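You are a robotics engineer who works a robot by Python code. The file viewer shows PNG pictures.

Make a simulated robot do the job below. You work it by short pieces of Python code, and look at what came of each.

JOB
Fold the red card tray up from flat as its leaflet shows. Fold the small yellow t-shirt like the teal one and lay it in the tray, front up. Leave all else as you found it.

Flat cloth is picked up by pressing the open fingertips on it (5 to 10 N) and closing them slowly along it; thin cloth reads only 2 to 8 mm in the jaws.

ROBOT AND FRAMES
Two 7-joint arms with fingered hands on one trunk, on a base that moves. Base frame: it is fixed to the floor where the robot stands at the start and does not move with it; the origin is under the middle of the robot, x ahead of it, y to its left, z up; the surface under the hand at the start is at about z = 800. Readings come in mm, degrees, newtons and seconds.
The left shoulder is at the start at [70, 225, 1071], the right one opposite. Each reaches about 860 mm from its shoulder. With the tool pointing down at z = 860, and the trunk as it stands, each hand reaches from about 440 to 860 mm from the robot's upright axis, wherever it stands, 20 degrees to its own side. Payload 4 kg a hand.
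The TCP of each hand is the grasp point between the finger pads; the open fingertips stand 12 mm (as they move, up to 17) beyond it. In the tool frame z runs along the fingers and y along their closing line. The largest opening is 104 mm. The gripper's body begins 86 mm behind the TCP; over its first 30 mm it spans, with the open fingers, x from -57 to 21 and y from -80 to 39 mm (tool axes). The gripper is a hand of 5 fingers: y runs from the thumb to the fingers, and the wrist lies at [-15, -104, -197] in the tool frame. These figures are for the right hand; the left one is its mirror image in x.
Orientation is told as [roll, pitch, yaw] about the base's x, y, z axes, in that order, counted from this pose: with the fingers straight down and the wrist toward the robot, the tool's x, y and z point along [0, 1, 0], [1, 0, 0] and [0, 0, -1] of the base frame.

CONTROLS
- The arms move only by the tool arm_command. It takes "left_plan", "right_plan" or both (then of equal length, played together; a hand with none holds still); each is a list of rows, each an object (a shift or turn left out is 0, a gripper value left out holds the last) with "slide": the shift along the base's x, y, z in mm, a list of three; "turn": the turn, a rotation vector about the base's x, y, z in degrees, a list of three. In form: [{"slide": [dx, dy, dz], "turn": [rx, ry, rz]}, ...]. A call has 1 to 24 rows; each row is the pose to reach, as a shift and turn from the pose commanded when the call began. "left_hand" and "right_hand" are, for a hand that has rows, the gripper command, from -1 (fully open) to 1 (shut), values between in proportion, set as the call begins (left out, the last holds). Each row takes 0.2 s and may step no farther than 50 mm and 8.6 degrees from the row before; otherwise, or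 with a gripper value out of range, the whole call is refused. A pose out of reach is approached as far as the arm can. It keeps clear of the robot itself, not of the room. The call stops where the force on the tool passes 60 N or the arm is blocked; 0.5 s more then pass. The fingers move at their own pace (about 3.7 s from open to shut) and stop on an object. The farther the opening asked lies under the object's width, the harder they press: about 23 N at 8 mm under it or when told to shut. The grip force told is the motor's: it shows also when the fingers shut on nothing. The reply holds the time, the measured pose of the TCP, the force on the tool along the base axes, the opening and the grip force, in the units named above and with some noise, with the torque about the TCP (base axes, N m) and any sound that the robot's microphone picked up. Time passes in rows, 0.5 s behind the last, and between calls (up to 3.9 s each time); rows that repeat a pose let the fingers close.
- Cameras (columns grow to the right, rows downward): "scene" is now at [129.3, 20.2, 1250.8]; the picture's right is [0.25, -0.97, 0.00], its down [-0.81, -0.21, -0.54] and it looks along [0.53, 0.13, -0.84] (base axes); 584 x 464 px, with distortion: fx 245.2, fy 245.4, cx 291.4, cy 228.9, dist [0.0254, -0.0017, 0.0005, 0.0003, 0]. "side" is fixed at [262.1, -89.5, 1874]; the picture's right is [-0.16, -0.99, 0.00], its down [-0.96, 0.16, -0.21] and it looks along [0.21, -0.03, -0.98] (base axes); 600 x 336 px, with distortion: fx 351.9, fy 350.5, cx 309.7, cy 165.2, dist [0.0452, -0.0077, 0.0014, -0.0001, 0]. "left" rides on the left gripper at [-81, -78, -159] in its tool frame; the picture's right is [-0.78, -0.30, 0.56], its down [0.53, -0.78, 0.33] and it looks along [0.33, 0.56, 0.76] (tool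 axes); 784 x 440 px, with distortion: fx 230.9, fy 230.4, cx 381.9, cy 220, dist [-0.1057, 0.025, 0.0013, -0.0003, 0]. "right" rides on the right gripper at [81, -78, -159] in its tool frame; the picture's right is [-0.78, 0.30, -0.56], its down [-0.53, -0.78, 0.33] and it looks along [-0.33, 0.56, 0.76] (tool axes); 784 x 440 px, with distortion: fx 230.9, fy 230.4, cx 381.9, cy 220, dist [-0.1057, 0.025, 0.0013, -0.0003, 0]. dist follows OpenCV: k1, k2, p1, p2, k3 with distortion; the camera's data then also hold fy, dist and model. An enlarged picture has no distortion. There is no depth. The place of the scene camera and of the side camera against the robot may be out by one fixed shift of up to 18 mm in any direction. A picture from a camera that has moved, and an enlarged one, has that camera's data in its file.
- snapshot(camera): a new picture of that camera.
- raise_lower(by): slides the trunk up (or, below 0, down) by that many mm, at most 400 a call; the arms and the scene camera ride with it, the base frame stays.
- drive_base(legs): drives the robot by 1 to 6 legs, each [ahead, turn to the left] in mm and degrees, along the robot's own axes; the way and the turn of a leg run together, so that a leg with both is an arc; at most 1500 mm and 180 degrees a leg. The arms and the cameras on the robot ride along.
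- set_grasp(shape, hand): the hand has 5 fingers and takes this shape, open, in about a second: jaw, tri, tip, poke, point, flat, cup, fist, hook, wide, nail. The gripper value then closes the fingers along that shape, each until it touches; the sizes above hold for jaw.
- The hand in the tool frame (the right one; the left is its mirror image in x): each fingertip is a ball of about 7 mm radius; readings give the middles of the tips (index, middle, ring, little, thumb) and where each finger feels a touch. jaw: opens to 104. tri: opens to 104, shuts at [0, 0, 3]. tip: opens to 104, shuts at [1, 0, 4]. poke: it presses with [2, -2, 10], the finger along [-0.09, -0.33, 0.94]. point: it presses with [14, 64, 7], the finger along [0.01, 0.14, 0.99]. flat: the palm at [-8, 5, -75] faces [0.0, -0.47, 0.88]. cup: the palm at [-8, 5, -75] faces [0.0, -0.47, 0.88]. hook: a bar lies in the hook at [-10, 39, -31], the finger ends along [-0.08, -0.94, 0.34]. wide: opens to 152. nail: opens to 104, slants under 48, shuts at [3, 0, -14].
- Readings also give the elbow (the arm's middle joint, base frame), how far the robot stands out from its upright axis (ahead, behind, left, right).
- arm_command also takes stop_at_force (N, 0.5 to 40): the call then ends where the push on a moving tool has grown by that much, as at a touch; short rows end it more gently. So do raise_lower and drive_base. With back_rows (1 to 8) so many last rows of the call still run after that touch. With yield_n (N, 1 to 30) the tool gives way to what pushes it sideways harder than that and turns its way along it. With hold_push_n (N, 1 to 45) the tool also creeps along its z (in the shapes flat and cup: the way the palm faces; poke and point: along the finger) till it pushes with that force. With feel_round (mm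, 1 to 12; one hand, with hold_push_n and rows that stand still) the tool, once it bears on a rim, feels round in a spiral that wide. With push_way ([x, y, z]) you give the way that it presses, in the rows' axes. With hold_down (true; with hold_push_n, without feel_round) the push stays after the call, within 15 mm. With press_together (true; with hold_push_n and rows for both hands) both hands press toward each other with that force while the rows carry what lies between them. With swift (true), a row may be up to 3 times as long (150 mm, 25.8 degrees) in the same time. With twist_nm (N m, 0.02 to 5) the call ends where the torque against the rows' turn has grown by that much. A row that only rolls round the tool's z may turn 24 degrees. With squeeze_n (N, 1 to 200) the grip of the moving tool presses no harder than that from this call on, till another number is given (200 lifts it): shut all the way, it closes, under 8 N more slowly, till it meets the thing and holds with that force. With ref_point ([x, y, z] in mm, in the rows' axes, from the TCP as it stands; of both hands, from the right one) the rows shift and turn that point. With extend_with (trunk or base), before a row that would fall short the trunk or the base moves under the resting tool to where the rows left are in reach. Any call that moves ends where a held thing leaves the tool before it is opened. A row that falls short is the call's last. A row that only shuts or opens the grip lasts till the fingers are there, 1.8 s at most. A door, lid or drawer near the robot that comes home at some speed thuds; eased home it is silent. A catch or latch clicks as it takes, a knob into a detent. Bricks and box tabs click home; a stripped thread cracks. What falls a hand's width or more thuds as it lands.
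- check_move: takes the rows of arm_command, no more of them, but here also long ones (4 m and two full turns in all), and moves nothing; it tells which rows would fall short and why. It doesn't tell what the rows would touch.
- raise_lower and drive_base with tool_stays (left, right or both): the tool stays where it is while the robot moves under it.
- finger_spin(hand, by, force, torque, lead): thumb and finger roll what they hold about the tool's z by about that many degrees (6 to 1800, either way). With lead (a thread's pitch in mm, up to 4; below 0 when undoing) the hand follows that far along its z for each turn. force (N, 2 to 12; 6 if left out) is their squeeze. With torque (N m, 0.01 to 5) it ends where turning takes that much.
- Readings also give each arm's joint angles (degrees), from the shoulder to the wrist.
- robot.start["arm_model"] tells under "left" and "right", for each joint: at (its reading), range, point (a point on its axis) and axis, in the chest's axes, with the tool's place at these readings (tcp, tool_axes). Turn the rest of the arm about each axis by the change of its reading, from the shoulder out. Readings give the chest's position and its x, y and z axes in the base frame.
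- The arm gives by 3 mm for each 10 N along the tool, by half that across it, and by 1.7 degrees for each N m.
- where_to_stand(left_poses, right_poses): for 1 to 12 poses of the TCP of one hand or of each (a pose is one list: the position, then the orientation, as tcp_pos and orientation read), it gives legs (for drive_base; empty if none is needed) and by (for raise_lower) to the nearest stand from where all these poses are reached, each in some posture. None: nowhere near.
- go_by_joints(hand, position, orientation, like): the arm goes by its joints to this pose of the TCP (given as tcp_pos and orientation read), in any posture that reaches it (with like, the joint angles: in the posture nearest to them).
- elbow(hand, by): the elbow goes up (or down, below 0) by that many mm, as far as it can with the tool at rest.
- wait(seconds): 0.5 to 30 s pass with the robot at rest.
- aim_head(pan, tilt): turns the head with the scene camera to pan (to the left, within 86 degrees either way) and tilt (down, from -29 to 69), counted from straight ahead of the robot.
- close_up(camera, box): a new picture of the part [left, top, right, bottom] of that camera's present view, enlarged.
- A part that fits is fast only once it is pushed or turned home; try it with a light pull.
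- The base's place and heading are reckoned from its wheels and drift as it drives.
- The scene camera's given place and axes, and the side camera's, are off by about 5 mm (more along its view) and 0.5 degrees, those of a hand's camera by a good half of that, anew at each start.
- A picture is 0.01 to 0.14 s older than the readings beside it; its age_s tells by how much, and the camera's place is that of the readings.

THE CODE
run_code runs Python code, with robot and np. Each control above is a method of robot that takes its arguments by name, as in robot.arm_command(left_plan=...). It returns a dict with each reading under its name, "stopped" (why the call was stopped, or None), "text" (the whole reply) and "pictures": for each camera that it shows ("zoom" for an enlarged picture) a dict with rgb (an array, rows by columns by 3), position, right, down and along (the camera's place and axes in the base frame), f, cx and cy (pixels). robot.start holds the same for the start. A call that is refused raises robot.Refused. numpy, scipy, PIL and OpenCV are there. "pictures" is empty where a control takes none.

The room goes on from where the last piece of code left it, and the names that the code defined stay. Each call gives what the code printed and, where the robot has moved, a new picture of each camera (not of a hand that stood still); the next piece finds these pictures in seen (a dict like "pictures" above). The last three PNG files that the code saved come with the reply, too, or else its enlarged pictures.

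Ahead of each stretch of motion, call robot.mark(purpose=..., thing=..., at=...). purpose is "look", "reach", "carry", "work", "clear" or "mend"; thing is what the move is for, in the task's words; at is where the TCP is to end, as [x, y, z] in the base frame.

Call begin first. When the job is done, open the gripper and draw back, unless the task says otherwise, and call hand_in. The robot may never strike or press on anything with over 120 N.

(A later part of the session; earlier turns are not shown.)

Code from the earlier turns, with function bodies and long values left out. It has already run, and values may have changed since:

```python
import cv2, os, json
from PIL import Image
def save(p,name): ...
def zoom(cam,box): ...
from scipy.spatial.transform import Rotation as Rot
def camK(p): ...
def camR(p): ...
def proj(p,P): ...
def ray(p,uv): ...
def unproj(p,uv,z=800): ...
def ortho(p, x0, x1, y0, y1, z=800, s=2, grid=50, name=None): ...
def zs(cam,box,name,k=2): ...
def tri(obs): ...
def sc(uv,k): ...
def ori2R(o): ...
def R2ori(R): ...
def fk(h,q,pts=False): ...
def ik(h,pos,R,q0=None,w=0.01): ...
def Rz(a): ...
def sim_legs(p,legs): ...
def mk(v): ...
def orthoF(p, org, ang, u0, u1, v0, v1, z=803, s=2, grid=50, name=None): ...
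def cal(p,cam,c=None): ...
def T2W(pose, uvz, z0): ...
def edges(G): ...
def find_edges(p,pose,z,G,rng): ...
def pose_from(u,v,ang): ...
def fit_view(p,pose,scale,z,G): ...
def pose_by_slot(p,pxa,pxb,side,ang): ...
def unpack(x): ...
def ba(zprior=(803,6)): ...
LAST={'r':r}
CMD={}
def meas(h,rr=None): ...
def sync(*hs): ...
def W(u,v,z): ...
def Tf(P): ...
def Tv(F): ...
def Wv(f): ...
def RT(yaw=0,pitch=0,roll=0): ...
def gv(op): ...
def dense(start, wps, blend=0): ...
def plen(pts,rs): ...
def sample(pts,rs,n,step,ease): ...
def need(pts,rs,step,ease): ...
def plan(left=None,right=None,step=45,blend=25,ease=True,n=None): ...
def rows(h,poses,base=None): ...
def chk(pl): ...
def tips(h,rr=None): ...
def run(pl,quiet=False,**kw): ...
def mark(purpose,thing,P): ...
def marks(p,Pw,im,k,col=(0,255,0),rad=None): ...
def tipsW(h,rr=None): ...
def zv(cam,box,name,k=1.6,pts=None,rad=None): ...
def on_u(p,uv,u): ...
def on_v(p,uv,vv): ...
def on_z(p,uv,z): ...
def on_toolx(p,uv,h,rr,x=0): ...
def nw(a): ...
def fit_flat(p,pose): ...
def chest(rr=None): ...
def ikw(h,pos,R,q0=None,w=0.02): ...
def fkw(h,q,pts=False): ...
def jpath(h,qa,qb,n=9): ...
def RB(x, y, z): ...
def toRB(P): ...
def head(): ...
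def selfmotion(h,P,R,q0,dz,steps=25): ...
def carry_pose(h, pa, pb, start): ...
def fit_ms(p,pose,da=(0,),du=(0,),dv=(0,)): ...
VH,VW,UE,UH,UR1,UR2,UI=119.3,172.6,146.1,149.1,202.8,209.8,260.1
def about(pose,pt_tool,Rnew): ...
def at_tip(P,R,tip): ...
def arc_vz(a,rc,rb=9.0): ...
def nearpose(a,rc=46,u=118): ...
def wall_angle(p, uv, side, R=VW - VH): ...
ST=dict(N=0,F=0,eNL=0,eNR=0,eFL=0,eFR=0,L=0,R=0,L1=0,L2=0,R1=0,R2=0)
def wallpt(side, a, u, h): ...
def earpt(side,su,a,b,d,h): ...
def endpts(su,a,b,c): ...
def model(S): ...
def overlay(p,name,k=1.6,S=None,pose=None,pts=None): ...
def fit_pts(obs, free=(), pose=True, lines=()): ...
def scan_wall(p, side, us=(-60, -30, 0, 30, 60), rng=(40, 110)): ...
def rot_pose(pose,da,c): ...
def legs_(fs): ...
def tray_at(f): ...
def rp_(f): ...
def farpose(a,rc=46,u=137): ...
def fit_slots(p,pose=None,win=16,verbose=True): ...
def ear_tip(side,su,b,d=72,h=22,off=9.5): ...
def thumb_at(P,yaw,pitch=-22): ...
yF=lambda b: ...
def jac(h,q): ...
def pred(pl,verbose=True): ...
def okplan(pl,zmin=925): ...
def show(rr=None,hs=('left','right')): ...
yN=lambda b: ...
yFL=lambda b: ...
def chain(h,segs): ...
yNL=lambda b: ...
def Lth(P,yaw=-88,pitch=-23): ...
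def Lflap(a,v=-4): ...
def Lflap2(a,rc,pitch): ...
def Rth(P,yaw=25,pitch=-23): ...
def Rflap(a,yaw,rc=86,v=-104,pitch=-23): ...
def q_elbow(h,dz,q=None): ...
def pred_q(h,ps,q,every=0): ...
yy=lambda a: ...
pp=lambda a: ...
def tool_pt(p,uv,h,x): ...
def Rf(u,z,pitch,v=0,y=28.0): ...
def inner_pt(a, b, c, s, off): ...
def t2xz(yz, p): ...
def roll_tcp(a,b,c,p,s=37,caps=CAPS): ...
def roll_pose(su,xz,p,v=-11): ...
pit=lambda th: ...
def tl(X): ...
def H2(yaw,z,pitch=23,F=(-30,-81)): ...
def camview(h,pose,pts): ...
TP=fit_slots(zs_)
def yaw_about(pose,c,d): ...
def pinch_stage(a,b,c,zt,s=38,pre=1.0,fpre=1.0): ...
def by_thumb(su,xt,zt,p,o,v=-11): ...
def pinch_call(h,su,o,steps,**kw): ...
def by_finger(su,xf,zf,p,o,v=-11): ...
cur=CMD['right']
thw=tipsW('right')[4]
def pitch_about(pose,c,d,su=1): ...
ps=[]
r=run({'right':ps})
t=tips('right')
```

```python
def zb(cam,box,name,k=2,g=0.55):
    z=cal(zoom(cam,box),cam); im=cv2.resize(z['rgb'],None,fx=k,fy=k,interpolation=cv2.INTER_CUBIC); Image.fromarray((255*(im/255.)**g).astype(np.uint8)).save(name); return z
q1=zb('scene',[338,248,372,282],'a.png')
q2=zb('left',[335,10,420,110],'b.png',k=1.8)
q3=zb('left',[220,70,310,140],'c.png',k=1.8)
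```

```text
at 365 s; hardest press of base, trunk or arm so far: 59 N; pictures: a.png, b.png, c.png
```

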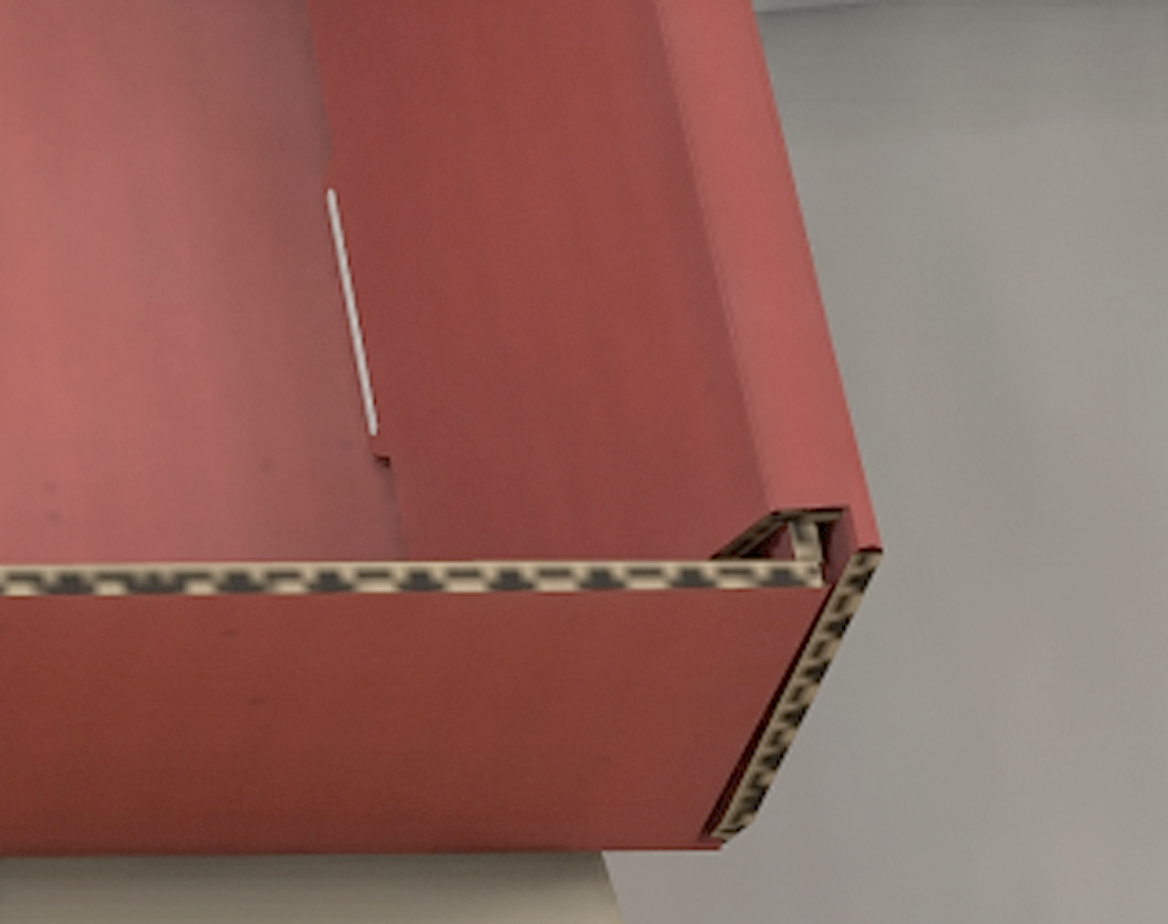

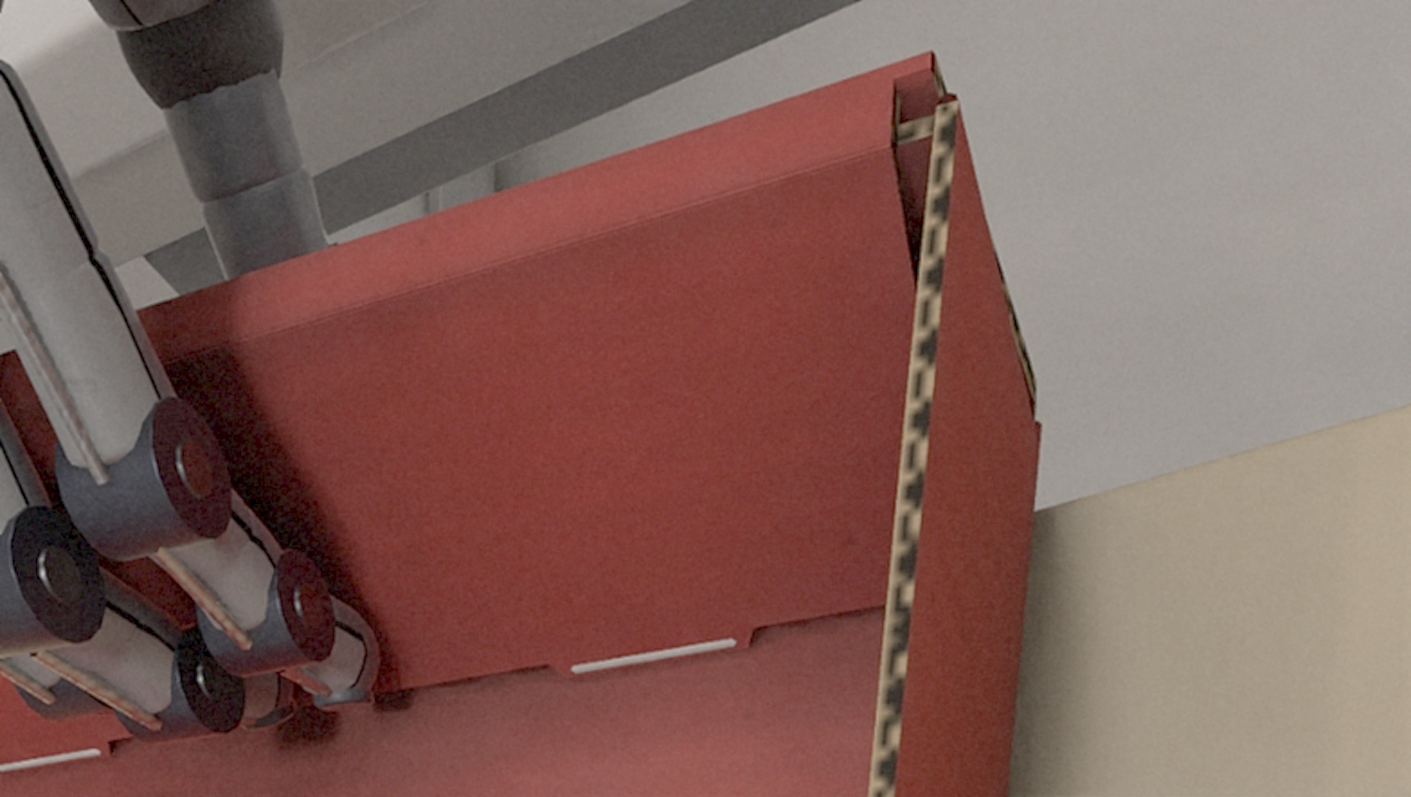

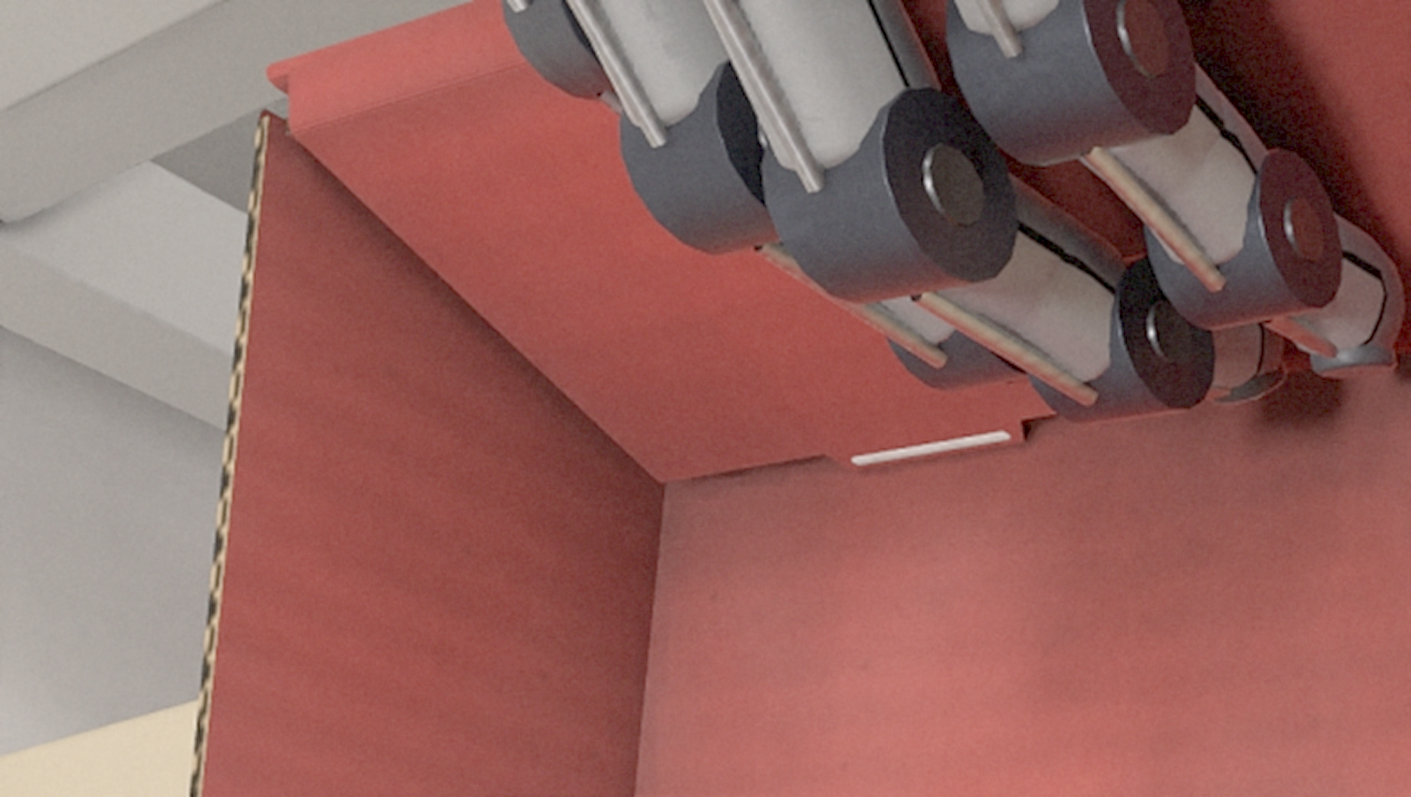

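```python
mark('work','press the right inner wall out against the ears',meas('right')[0])
r=robot.arm_command(left_plan=[{'slide':[0,0,0]}]*4,hold_push_n=38,push_way=[0,0,-1],hold_down=True); LAST['r']=r; sync('left'); show(r,('left',))
pw=Wv([1,0,0.1]); pw=pw/np.linalg.norm(pw)
r=robot.arm_command(right_plan=[{'slide':[0,0,0]}]*7,hold_push_n=17,push_way=pw.tolist()); LAST['r']=r; sync('right'); show(r)
t=tips('right'); print(np.c_[UH-t[:,0],t[:,2]].round(1)); print([l for l in r['text'].split('\n') if 'ound' in l or 'lick' in l])
zq=zv('scene',[320,190,400,285],'b.png',k=2)
zl_=zv('left',[200,0,460,150],'a.png',k=1.4)
```

```text
L tcp [ -50.4 -106.9   25.5] rpy [ -0.3  19.  -53.3] F [-3.5 -1.7 38.3] open 71.3 grip 0.0 elbow [305.0, -338.0, 1058.1] q2 6.5
 t 366.3 stopped None {'left_still pressing with': 38, 'left_touch': [[-10.1, 42.3, 12.3], [9.0, 41.0, 12.0], None, None, [5.2, -43.5, -13.0]], 'right_touch': [[4.9, 18.0, 4.1], [-10.9, 17.9, 3.8], [-27.3, 17.9, 0.0], [-41.5, 17.2, -12.4], [0.1, -5.9, 3.5]]}
L tcp [ -49.8 -107.9   25.8] rpy [ -0.5  18.5 -53.8] F [-0.5 -2.6 37.3] open 71.6 grip 0.0 elbow [304.0, -337.0, 1057.0] q2 6.6
R tcp [153.4 -12.6  16.9] rpy [  0.  -19.   90.5] F [-9.4 -1.5 -3.6] open 21.0 grip 23.5 elbow [380.0, -1108.0, 985.0] q2 55.7
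 t 368.2 stopped None {'left_still pressing with': 38, 'left_touch': [[-9.9, 47.2, 11.0], [9.3, 43.6, 11.9], None, None, None], 'right_touch': [[5.5, 19.8, 4.5], [-11.3, 19.1, 3.9], [-28.8, 18.0, -0.2], [-42.3, 17.2, -12.7], [0.7, -3.4, 3.6]]}
[[ 19.5  21. ]
 [ 19.4  20.9]
 [ 17.3  25.2]
 [ 12.9  35. ]
 [-10.2  12.6]]
[]
at 368 s; hardest press of base, trunk or arm so far: 59 N; pictures: scene, right, left, side, b.png, a.png
```

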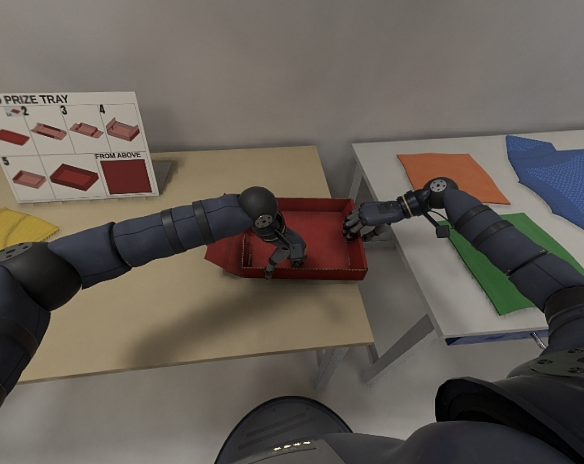

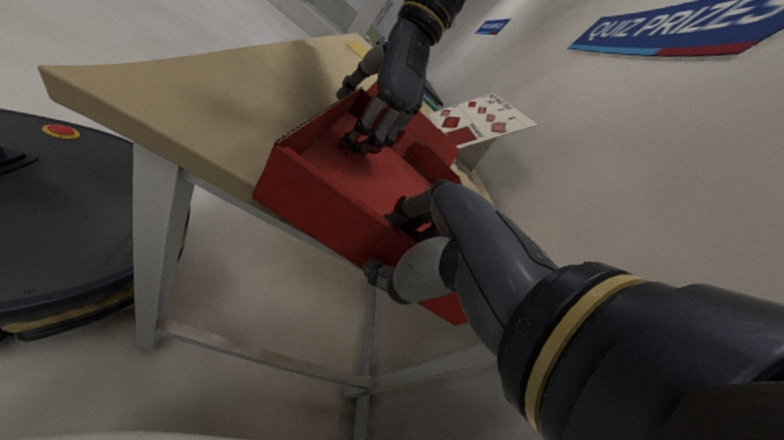

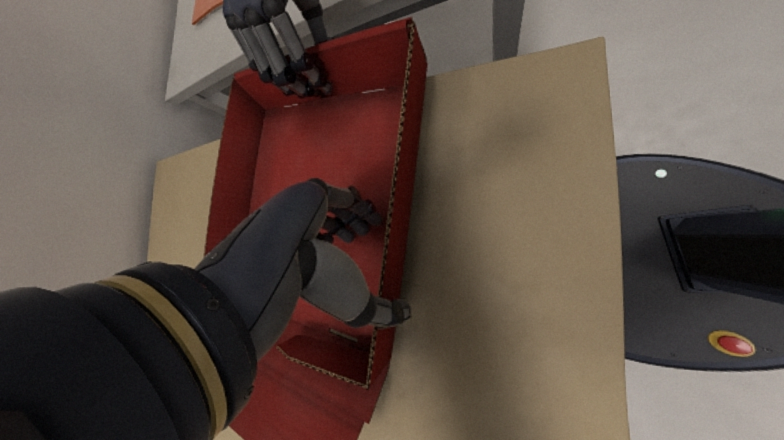

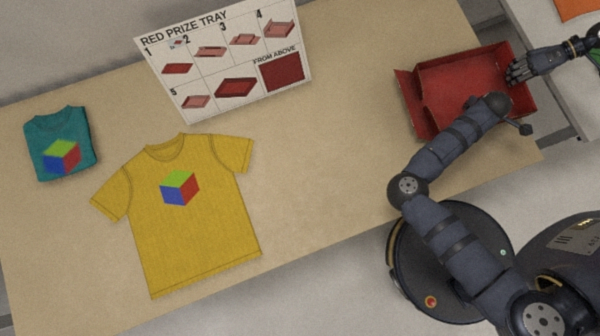

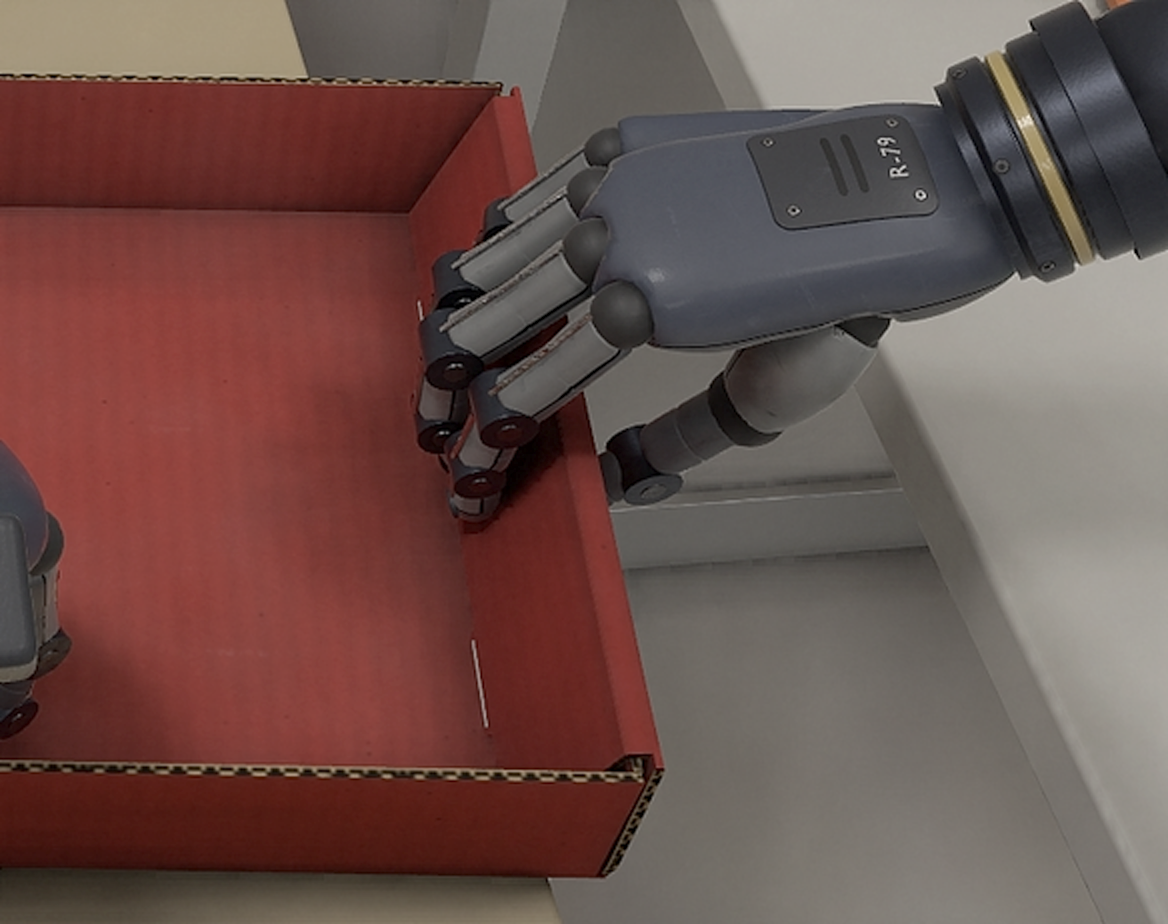

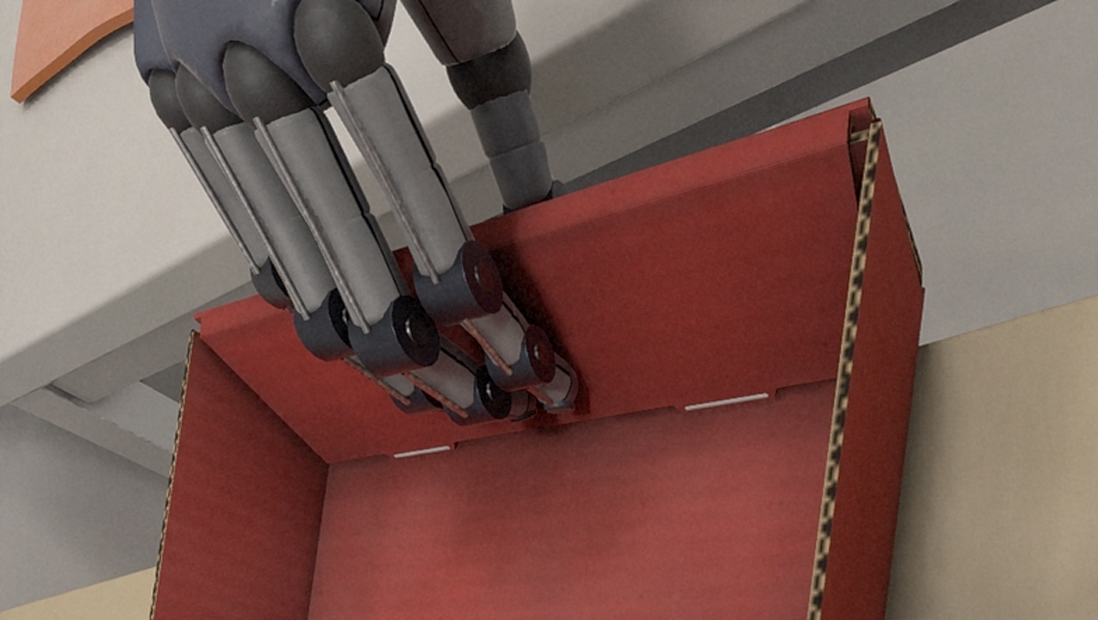

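```python
P,R_=CMD['right']
r=run({'right':[(P+Wv([-2,0,-0.5]),R_),(P+Wv([-4,0,-1]),R_)]},quiet=True); print(Tv(r['right_force']))
sync('left'); P,R_=CMD['left']
Lw=[(P+Wv([2,-3,45]),R_),(P+Wv([10,10,100]),RT(-58,15)),(W(25,70,135),RT(-84,4)),(W(70,85,130),RT(-90,3))]
pl=plan(left=Lw,step=42,blend=20); print(len(pl['left']))
mark('mend','right inner wall: second pinch with the left hand',W(135,85,12))
if okplan(pl): r=run(pl,left_hand=gv(50)); sync('left')
zs_=cal(zoom('scene',[200,160,420,320]),'scene'); TP2=fit_slots(zs_); overlay(zs_,'b.png',k=1.6,pose=TP2)
```

```text
[-5.07914992 -2.88482861 -1.8       ]
9
check: left hand would fall short: row 7, 8, 9 (row 7: the arm is stretched; short by 19.0 mm and 3.0 degrees; no clear posture reaches the last pose from here; it does with the base 200.0 mm ahead and 0.0 to the left; with extend_with the robot looks for a place from which the rows are in reach)
left fingertips at the last pose, as now bent (base frame): [[698.0, -754.0, 903.0], [715.0, -750.0, 904.0], 
 forecast left elbow z min/max 1069.0 1159.0 end [ 351. -494. 1159.] q2 max 7.0 q end [ 88. -23. -66.   5.  97. -75. -78.]
slots 1 shift [3.7 3.8] 0.0 res 0.0
at 369 s; hardest press of base, trunk or arm so far: 59 N; pictures: scene, side, b.png
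```

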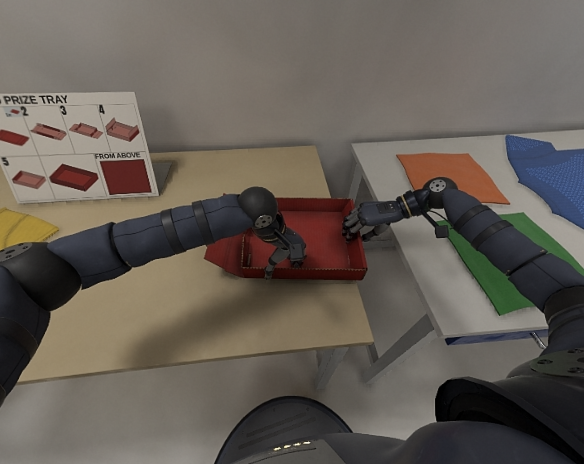

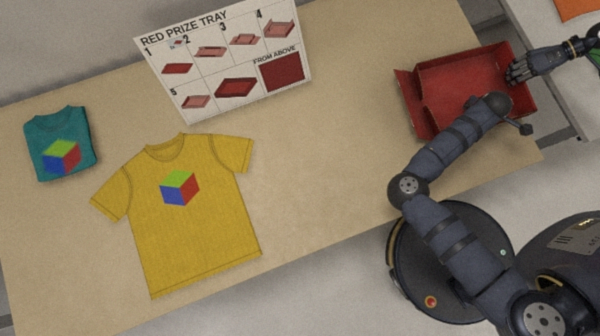

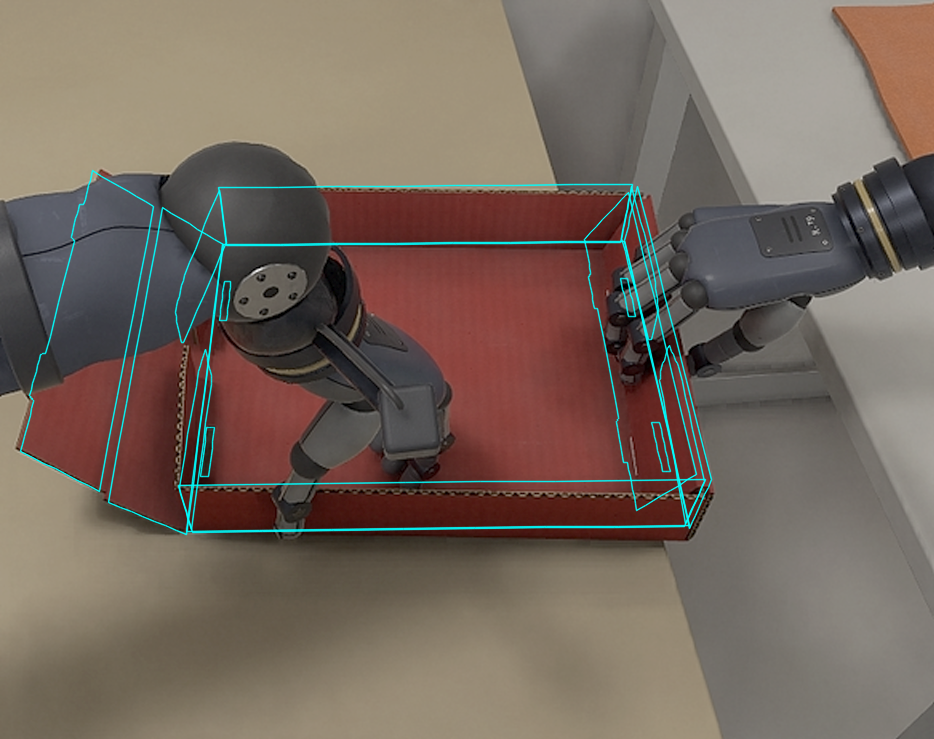

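```python
ST.update(R=91,R1=120,R2=34,N=86,F=85,eNL=90)
obs=[(zs_,sc((692,540),1.6),'outR',0),(zs_,sc((712,493),1.6),'outR',3),(zs_,sc((650,196),1.6),'outR',2),(zs_,sc((187,534),1.6),'base',2),(zs_,sc((178,486),1.6),'wallN',1),(zs_,sc((702,496),1.6),'wallN',2),(zs_,sc((641,194),1.6),'wallF',2),(zs_,sc((21,452),1.6),'inL',11),(zs_,sc((100,170),1.6),'inL',2)]
lines=[(zs_,sc((450,249),1.6),'wallF',0,3),(zs_,sc((570,251),1.6),'wallF',0,3)]
TPf,STf=fit_pts(obs,free=('R','N','F','L'),pose=True,lines=lines); TP=TPf; ST.update(STf); overlay(zs_,'b.png',k=1.6)
print(TP); show(); print(tips('right').round(1))
for du in (0,-60,-120):
    for v0 in (-85,80):
        print(du,v0); okplan(plan(left=[(W(-40,-90,130),RT(-60,10)),(W(135+du,v0,100),RT(-90,3)),(W(135+du,v0,12),RT(-90,3))]))
```

```text
shift [ 6.2 -1.9] -1.46 {'R': np.float64(89.4), 'N': np.float64(89.0), 'F': np.float64(86.1), 'L': np.float64(44.0)} res 2.8
[ 606.38454433 -668.32470395    6.99109991]
L tcp [ -52.7 -107.2   25.7] rpy [ -0.4  18.5 -52.3] F [ 0.8 -0.7 37.6] open 71.3 grip 0.1 elbow [304.0, -337.0, 1057.0] q2 6.6
R tcp [146.9  -6.7  16.9] rpy [ -0.2 -18.9  91.9] F [-5.  -3.  -1.8] open 21.0 grip 22.5 elbow [380.0, -1108.0, 984.0] q2 55.6
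 t 369.1 stopped None {'left_still pressing with': 38, 'left_touch': [[-9.4, 45.5, 10.2], [9.6, 43.3, 11.6], None, None, None], 'right_touch': [[5.5, 19.8, 4.0], [-11.2, 17.6, 4.0], [-26.5, 17.7, -1.1], [-42.7, 16.6, -12.3], [1.5, -2.9, 2.5]]}
[[124.3 -13.9  20.2]
 [123.    3.8  20.9]
 [124.9  19.8  25.4]
 [128.7  35.5  35.1]
 [154.2  -7.4  12.4]]
0 -85
check: left hand would fall short: row 9, 10 (row 9: the arm would meet the robot's body; short by 22.0 mm and 0.0 degrees; the last pose is in reach with the trunk moved by -50.0 mm; with extend_with the robot looks for a place from which the rows are in reach)
left fingertips at the last pose, as now bent (base frame): [[534.0, -848.0, 785.0], [551.0, -845.0, 786.0], [567.0, -844.0, 790.0], [583.0, -84
 forecast left elbow z min/max 1038.0 1096.0 end [ 327. -494. 1038.] q2 max 8.0 q end [ 65. -21. -84.  53.  83. -60. -40.]
0 80
check: left hand would fall short: row 7, 8, 9, 10, 11 (row 7: the arm would meet the robot's body; short by 41.0 mm and 5.0 degrees; no clear posture reaches the last pose from here; with extend_with the robot looks for a place from which the rows are in reach)
left fingertips at the last pose, as now bent (base frame): [[698.0, -828.0, 785.0], [714.0, -825.0, 786.0], [730.0, -824.0, 790.0], [746.0, -82
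 forecast left elbow z min/max 1067.0 1133.0 end [ 344. -495. 1093.] q2 max 8.0 q end [ 75. -23. -70.  13.  94. -64. -76.]
-60 -85
 forecast left elbow z min/max 1030.0 1096.0 end [ 321. -433. 1030.] q2 max 8.0 q end [ 65. -10. -83.  64.  84. -61. -39.]
-60 80
check: left hand would fall short: row 7, 8, 9, 10 (row 7: the arm is stretched; short by 47.0 mm and 7.0 degrees; no clear posture reaches the last pose from here; it does with the base 200.0 mm ahead and 0.0 to the left; with extend_with the robot looks for a place from which the rows are in reach)
left fingertips at the last pose, as now bent (base frame): [[690.0, -768.0, 785.0], [707.0, -765.0, 786.
 forecast left elbow z min/max 1068.0 1143.0 end [ 341. -453. 1081.] q2 max 8.0 q end [ 74. -15. -71.  26.  94. -65. -78.]
-120 -85
 forecast left elbow z min/max 1026.0 1096.0 end [ 306. -381. 1026.] q2 max 8.0 q end [ 65.  -1. -82.  72.  85. -63. -40.]
-120 80
check: left hand would fall short: row 7, 8, 9, 10 (row 7: the arm would meet the robot's body; short by 25.0 mm and 4.0 degrees; no clear posture reaches the last pose from here; it does with the base 100.0 mm ahead and 0.0 to the left and the trunk moved by -150.0; with extend_with the robot looks for a place from which the rows are in reach)
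left fingertips at the last pose, as now bent (base frame): 
 forecast left elbow z min/max 1067.0 1141.0 end [ 350. -494. 1140.] q2 max 8.0 q end [  84.  -23.  -63.    2.  103.  -72. -113.]
at 369 s; hardest press of base, trunk or arm so far: 59 N; pictures: scene, side, b.png
```

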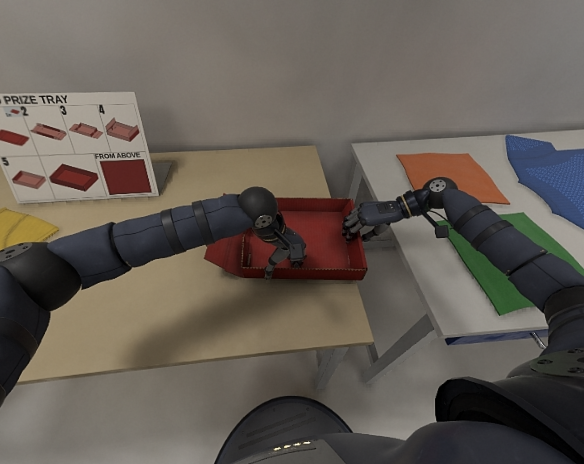

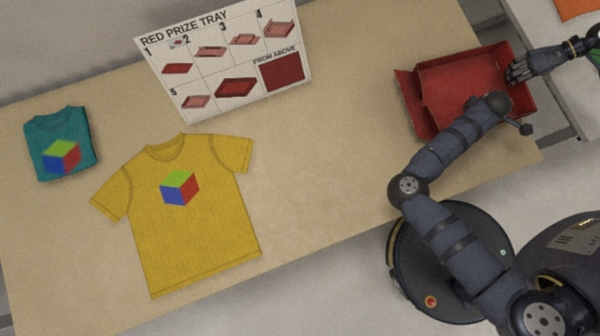

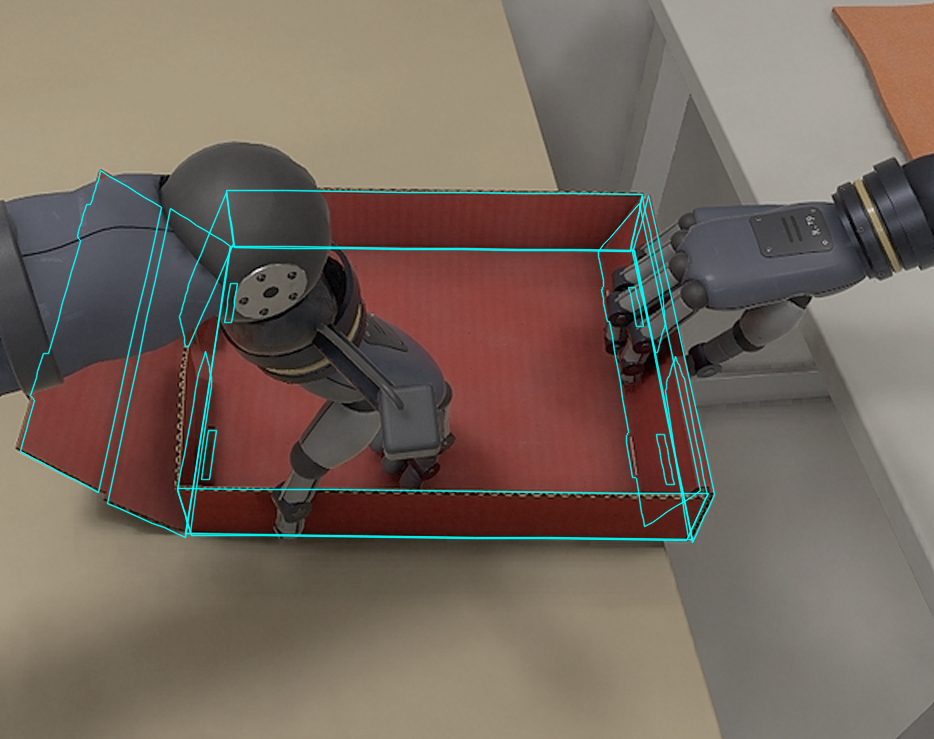

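```python
sync('left'); P,R_=CMD['left']
pl=plan(left=[(P+Wv([0,-3,50]),R_),(P+Wv([2,0,92]),RT(-58,15))],step=40,ease=False)
mark('clear','tray base',pl['left'][-1][0])
r=run(pl,quiet=True,left_hand=gv(50)); print(r['stopped']); sync('left'); show(r)
DU=-110
P,R_=meas('right'); Pc,Rc=CMD['right']; print(Tf(P),Tf(Pc))
pl=plan(left=[(W(135+DU-8,-97,100),RT(-90,3))],right=[(Pc+Wv([DU/2,0,1.5]),Rc),(Pc+Wv([DU,0,-1]),Rc)],step=20,blend=5); print(len(pl['left']))
mark('carry','tray, fully onto the table',pl['right'][-1][0])
if okplan(pl): r=run(pl)
TP[:2]+=Wv([DU,0,0])[:2]
zs_=cal(zoom('scene',[140,160,380,330]),'scene'); overlay(zs_,'b.png',k=1.6)
```

```text
None
L tcp [ -58.  -110.4   98.2] rpy [  0.3  19.2 -57.5] F [-2.2 -1.7 -2.6] open 49.2 grip 0.0 elbow [311.0, -330.0, 1092.0] q2 7.3
R tcp [149.3  -3.5  16. ] rpy [  0.  -18.8  91.5] F [1.6 0.2 1.7] open 21.1 grip 23.4 elbow [380.0, -1109.0, 985.0] q2 55.9
 t 370.8 stopped None {'right_touch': [[5.9, 17.3, 3.3], [-10.7, 17.4, 4.2], [-27.0, 15.5, -1.0], None, [-0.1, -4.3, 3.0]]}
[149.26174327  -3.47781923  16.        ] [143.42310547  -7.08185733  15.9       ]
7
 forecast left elbow z min/max 1062.0 1089.0 end [ 319. -366. 1062.] q2 max 7.0 q end [ 72.   1. -77.  82.  87. -70. -31.]
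 forecast right elbow z min/max 956.0 981.0 end [  403. -1057.   956.] q2 max 55.0 q end [ 25.  46. -27.  90. 100. -66. -66.]
L tcp [ 16.7 -96.8  99.2] rpy [  0.    2.8 -90. ] F [-1.1 -0.3 -0.4] open 49.3 grip 0.0 elbow [318.0, -365.0, 1062.0] q2 1.2
R tcp [38.5 -3.3 16.9] rpy [  0.  -18.7  91.6] F [ 3.1 -0.2  4.4] open 21.8 grip 23.1 elbow [403.0, -1057.0, 956.0] q2 46.1
 t 372.8 stopped None {'right_touch': [[7.9, 17.9, 3.7], [-10.0, 17.7, 4.1], [-27.7, 16.3, -1.1], [-42.2, 14.8, -12.3], [-0.4, -5.5, 3.6]]}
at 373 s; hardest press of base, trunk or arm so far: 59 N; pictures: scene, right, left, side, b.png
```

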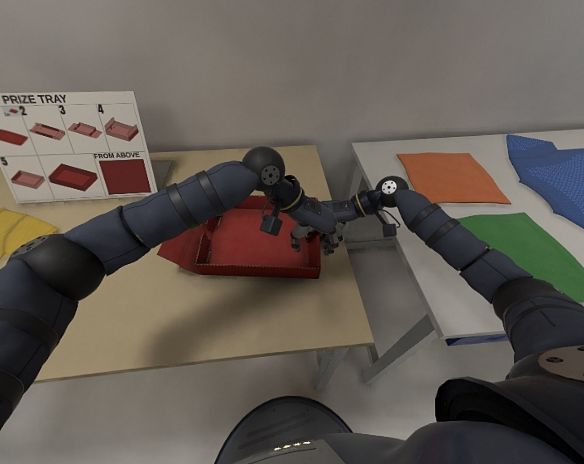

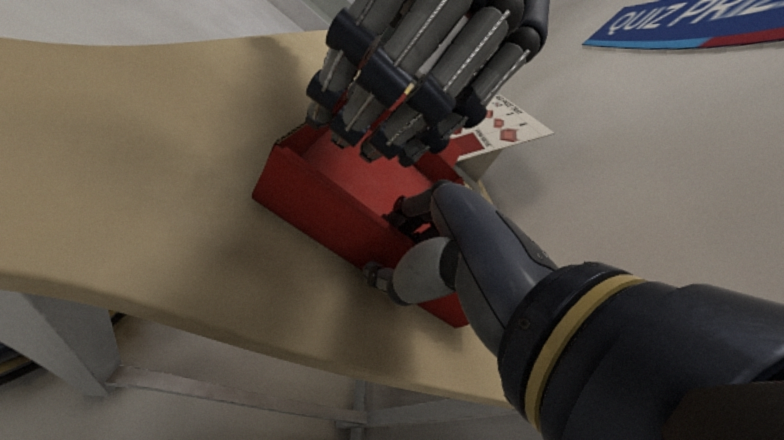

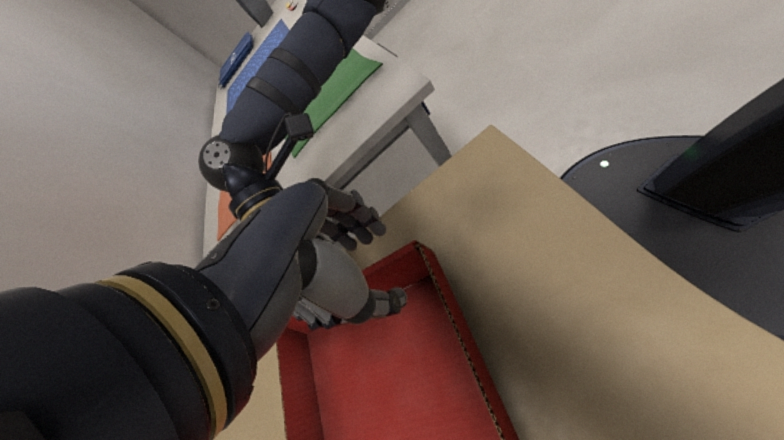

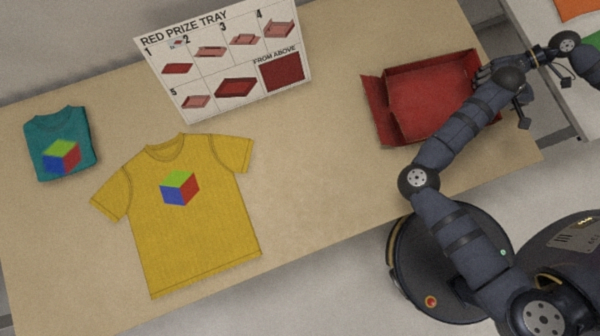

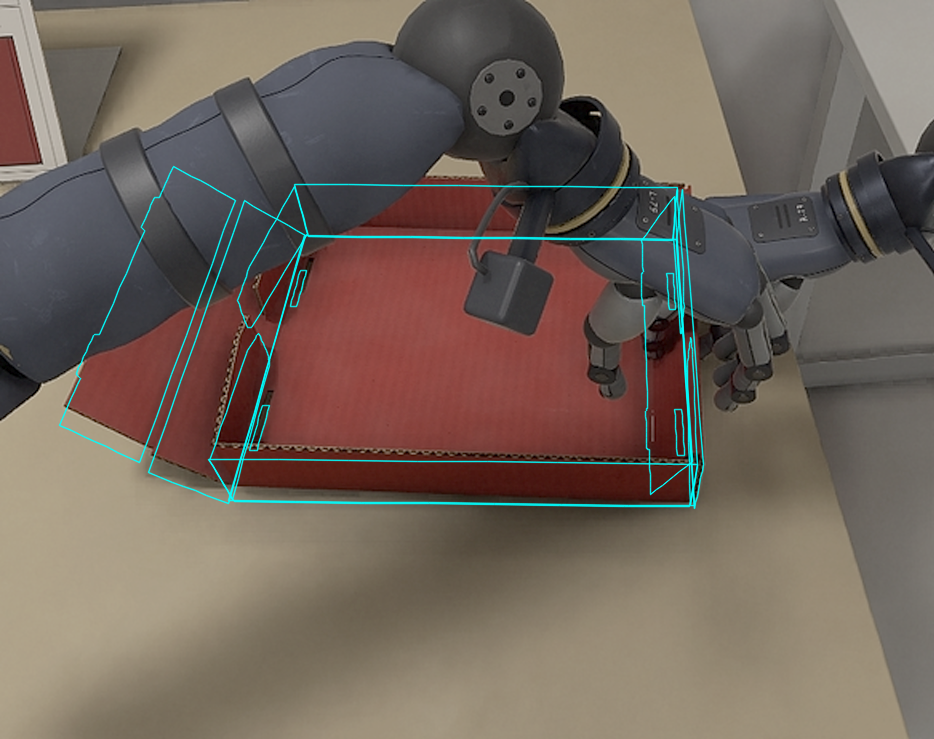

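```python
zl_=cal(zoom('left',[330,200,500,330]),'left'); overlay(zl_,'a.png',k=1.4)
zq=cal(zoom('scene',[280,225,345,290]),'scene'); overlay(zq,'b.png',k=1.8)
zr_=cal(zoom('right',[230,110,480,340]),'right'); overlay(zr_,'c.png',k=1.4)
print(tips('right').round(1)); print(tips('left').round(1))
```

```text
[[126.3 -10.7  20.1]
 [126.5   6.4  21. ]
 [127.8  23.8  24.5]
 [132.6  38.4  34.2]
 [156.5  -3.2  11.4]]
[[ 158.7 -102.4   93.4]
 [ 158.4  -85.3   94.2]
 [ 159.9  -70.3   97.4]
 [ 161.9  -53.5  109.6]
 [  94.8  -97.1   97.3]]
at 373 s; hardest press of base, trunk or arm so far: 59 N; pictures: a.png, b.png, c.png
```

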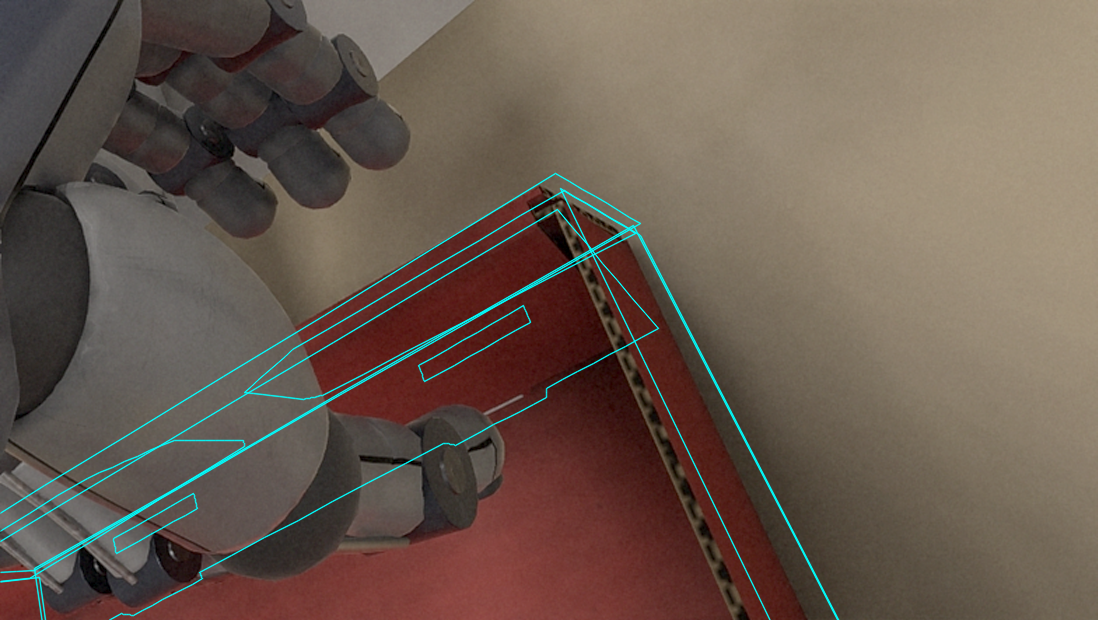

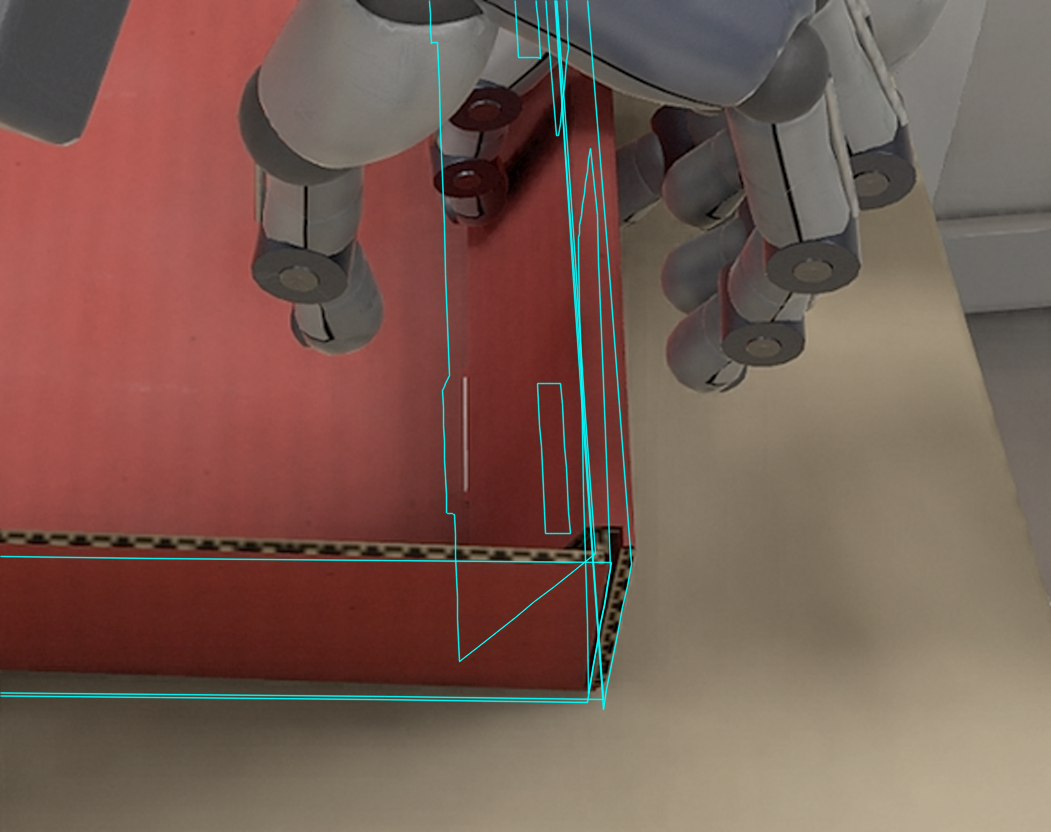

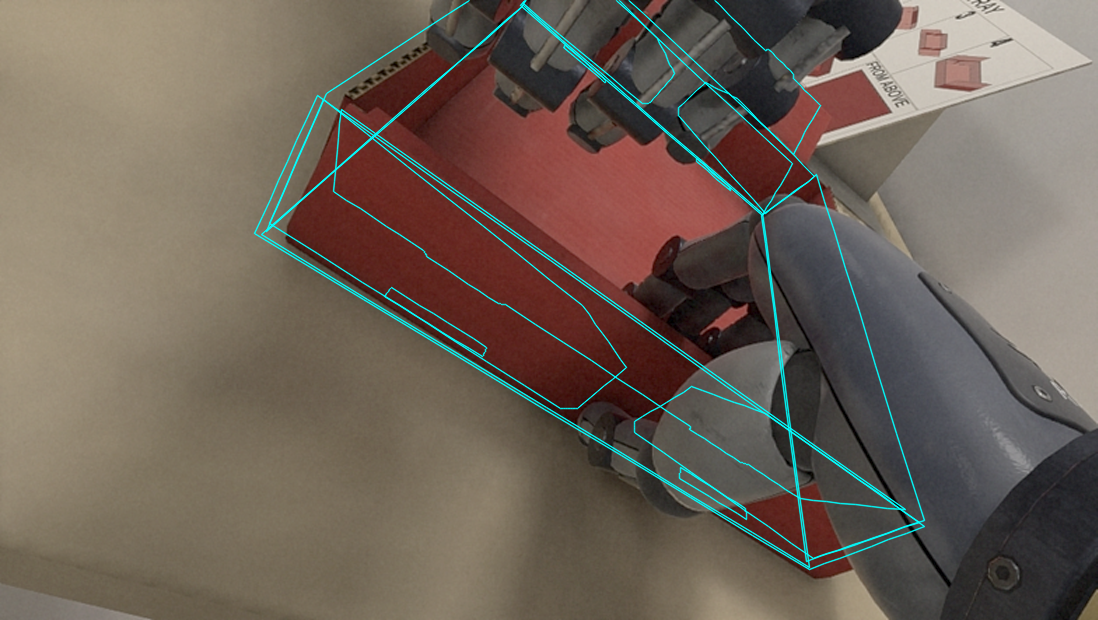

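```python
TP[:2]+=Wv([0,4.5,0])[:2]
Lw=[(W(139,-96,75),RT(-90,2)),(W(139,-96,12.5),RT(-90,2))]
pl=plan(left=Lw,step=24,blend=6); print(len(pl['left']))
mark('reach','right inner wall, second pinch',Lw[-1][0])
if okplan(pl):
    r=run(pl); print(tips('left').round(1))
    if not r['stopped']:
        mark('work','pinch the right inner wall home',Lw[-1][0])
        r=run({'left':[Lw[-1]]*8},left_hand=1.0,squeeze_n=200); print(tips('left').round(1)); print(tips('right').round(1))
        print([l for l in r['text'].split('\n') if 'ound' in l or 'lick' in l])
zq=zb('scene',[260,200,360,290],'b.png',k=1.8)
zl_=zb('left',[280,150,500,330],'a.png',k=1.4)
```

```text
6
 forecast left elbow z min/max 1020.0 1058.0 end [ 308. -385. 1020.] q2 max 0.0 q end [ 64.  -1. -82.  74.  84. -62. -38.]
L tcp [138.9 -95.6  12.8] rpy [  0.    2.3 -89.9] F [-2.4  1.3 -0.5] open 49.3 grip 0.1 elbow [309.0, -385.0, 1022.0] q2 -1.3
R tcp [148.2  -7.8  16.9] rpy [ -0.  -18.7  91.5] F [ 2.6 -0.2  4.5] open 21.7 grip 23.2 elbow [403.0, -1057.0, 956.0] q2 46.1
 t 375.0 stopped None {'right_touch': [[7.7, 17.9, 4.1], [-9.8, 16.7, 4.0], [-26.5, 16.0, -0.7], [-41.6, 15.3, -12.0], [0.2, -4.8, 3.5]]}
[[ 170.9 -101.1    7.3]
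 [ 170.6  -84.     8.1]
 [ 172.   -69.    11.3]
 [ 173.9  -52.2   23.5]
 [ 107.   -95.9   10.6]]
L tcp [139.1 -96.   12.5] rpy [  0.    1.8 -90.3] F [-0.8  1.2 -0.9] open 9.6 grip 23.3 elbow [308.0, -384.0, 1020.0] q2 -1.2
R tcp [148.5  -7.8  15.2] rpy [  0.  -18.8  91.6] F [-0.2 -0.1  2.9] open 16.0 grip 23.0 elbow [403.0, -1057.0, 956.0] q2 46.0
 t 378.2 stopped None {'left_touch': [[-4.1, 4.1, 3.0], [13.1, 4.7, 3.8], [27.3, 5.3, -0.9], [42.6, 5.4, -12.6], [0.2, -4.9, 1.2]], 'right_touch': [[6.4, 12.8, 0.8], [-10.4, 11.6, 0.9], [-26.1, 11.1, -3.6], [-41.9, 15.0, -13.9], [-0.5, 1.3, 1.8]]}
[[ 148.1 -100.3    9.6]
 [ 148.7  -83.7    9.7]
 [ 149.3  -68.9   12.7]
 [ 149.9  -54.8   23.9]
 [ 129.3  -96.4   11.5]]
[[131.3 -15.1  17.9]
 [131.4   2.7  18.4]
 [131.3  19.4  21.9]
 [132.   33.8  34.2]
 [151.2  -6.4  13.2]]
[]
at 378 s; hardest press of base, trunk or arm so far: 59 N; pictures: scene, right, left, side, b.png, a.png
```

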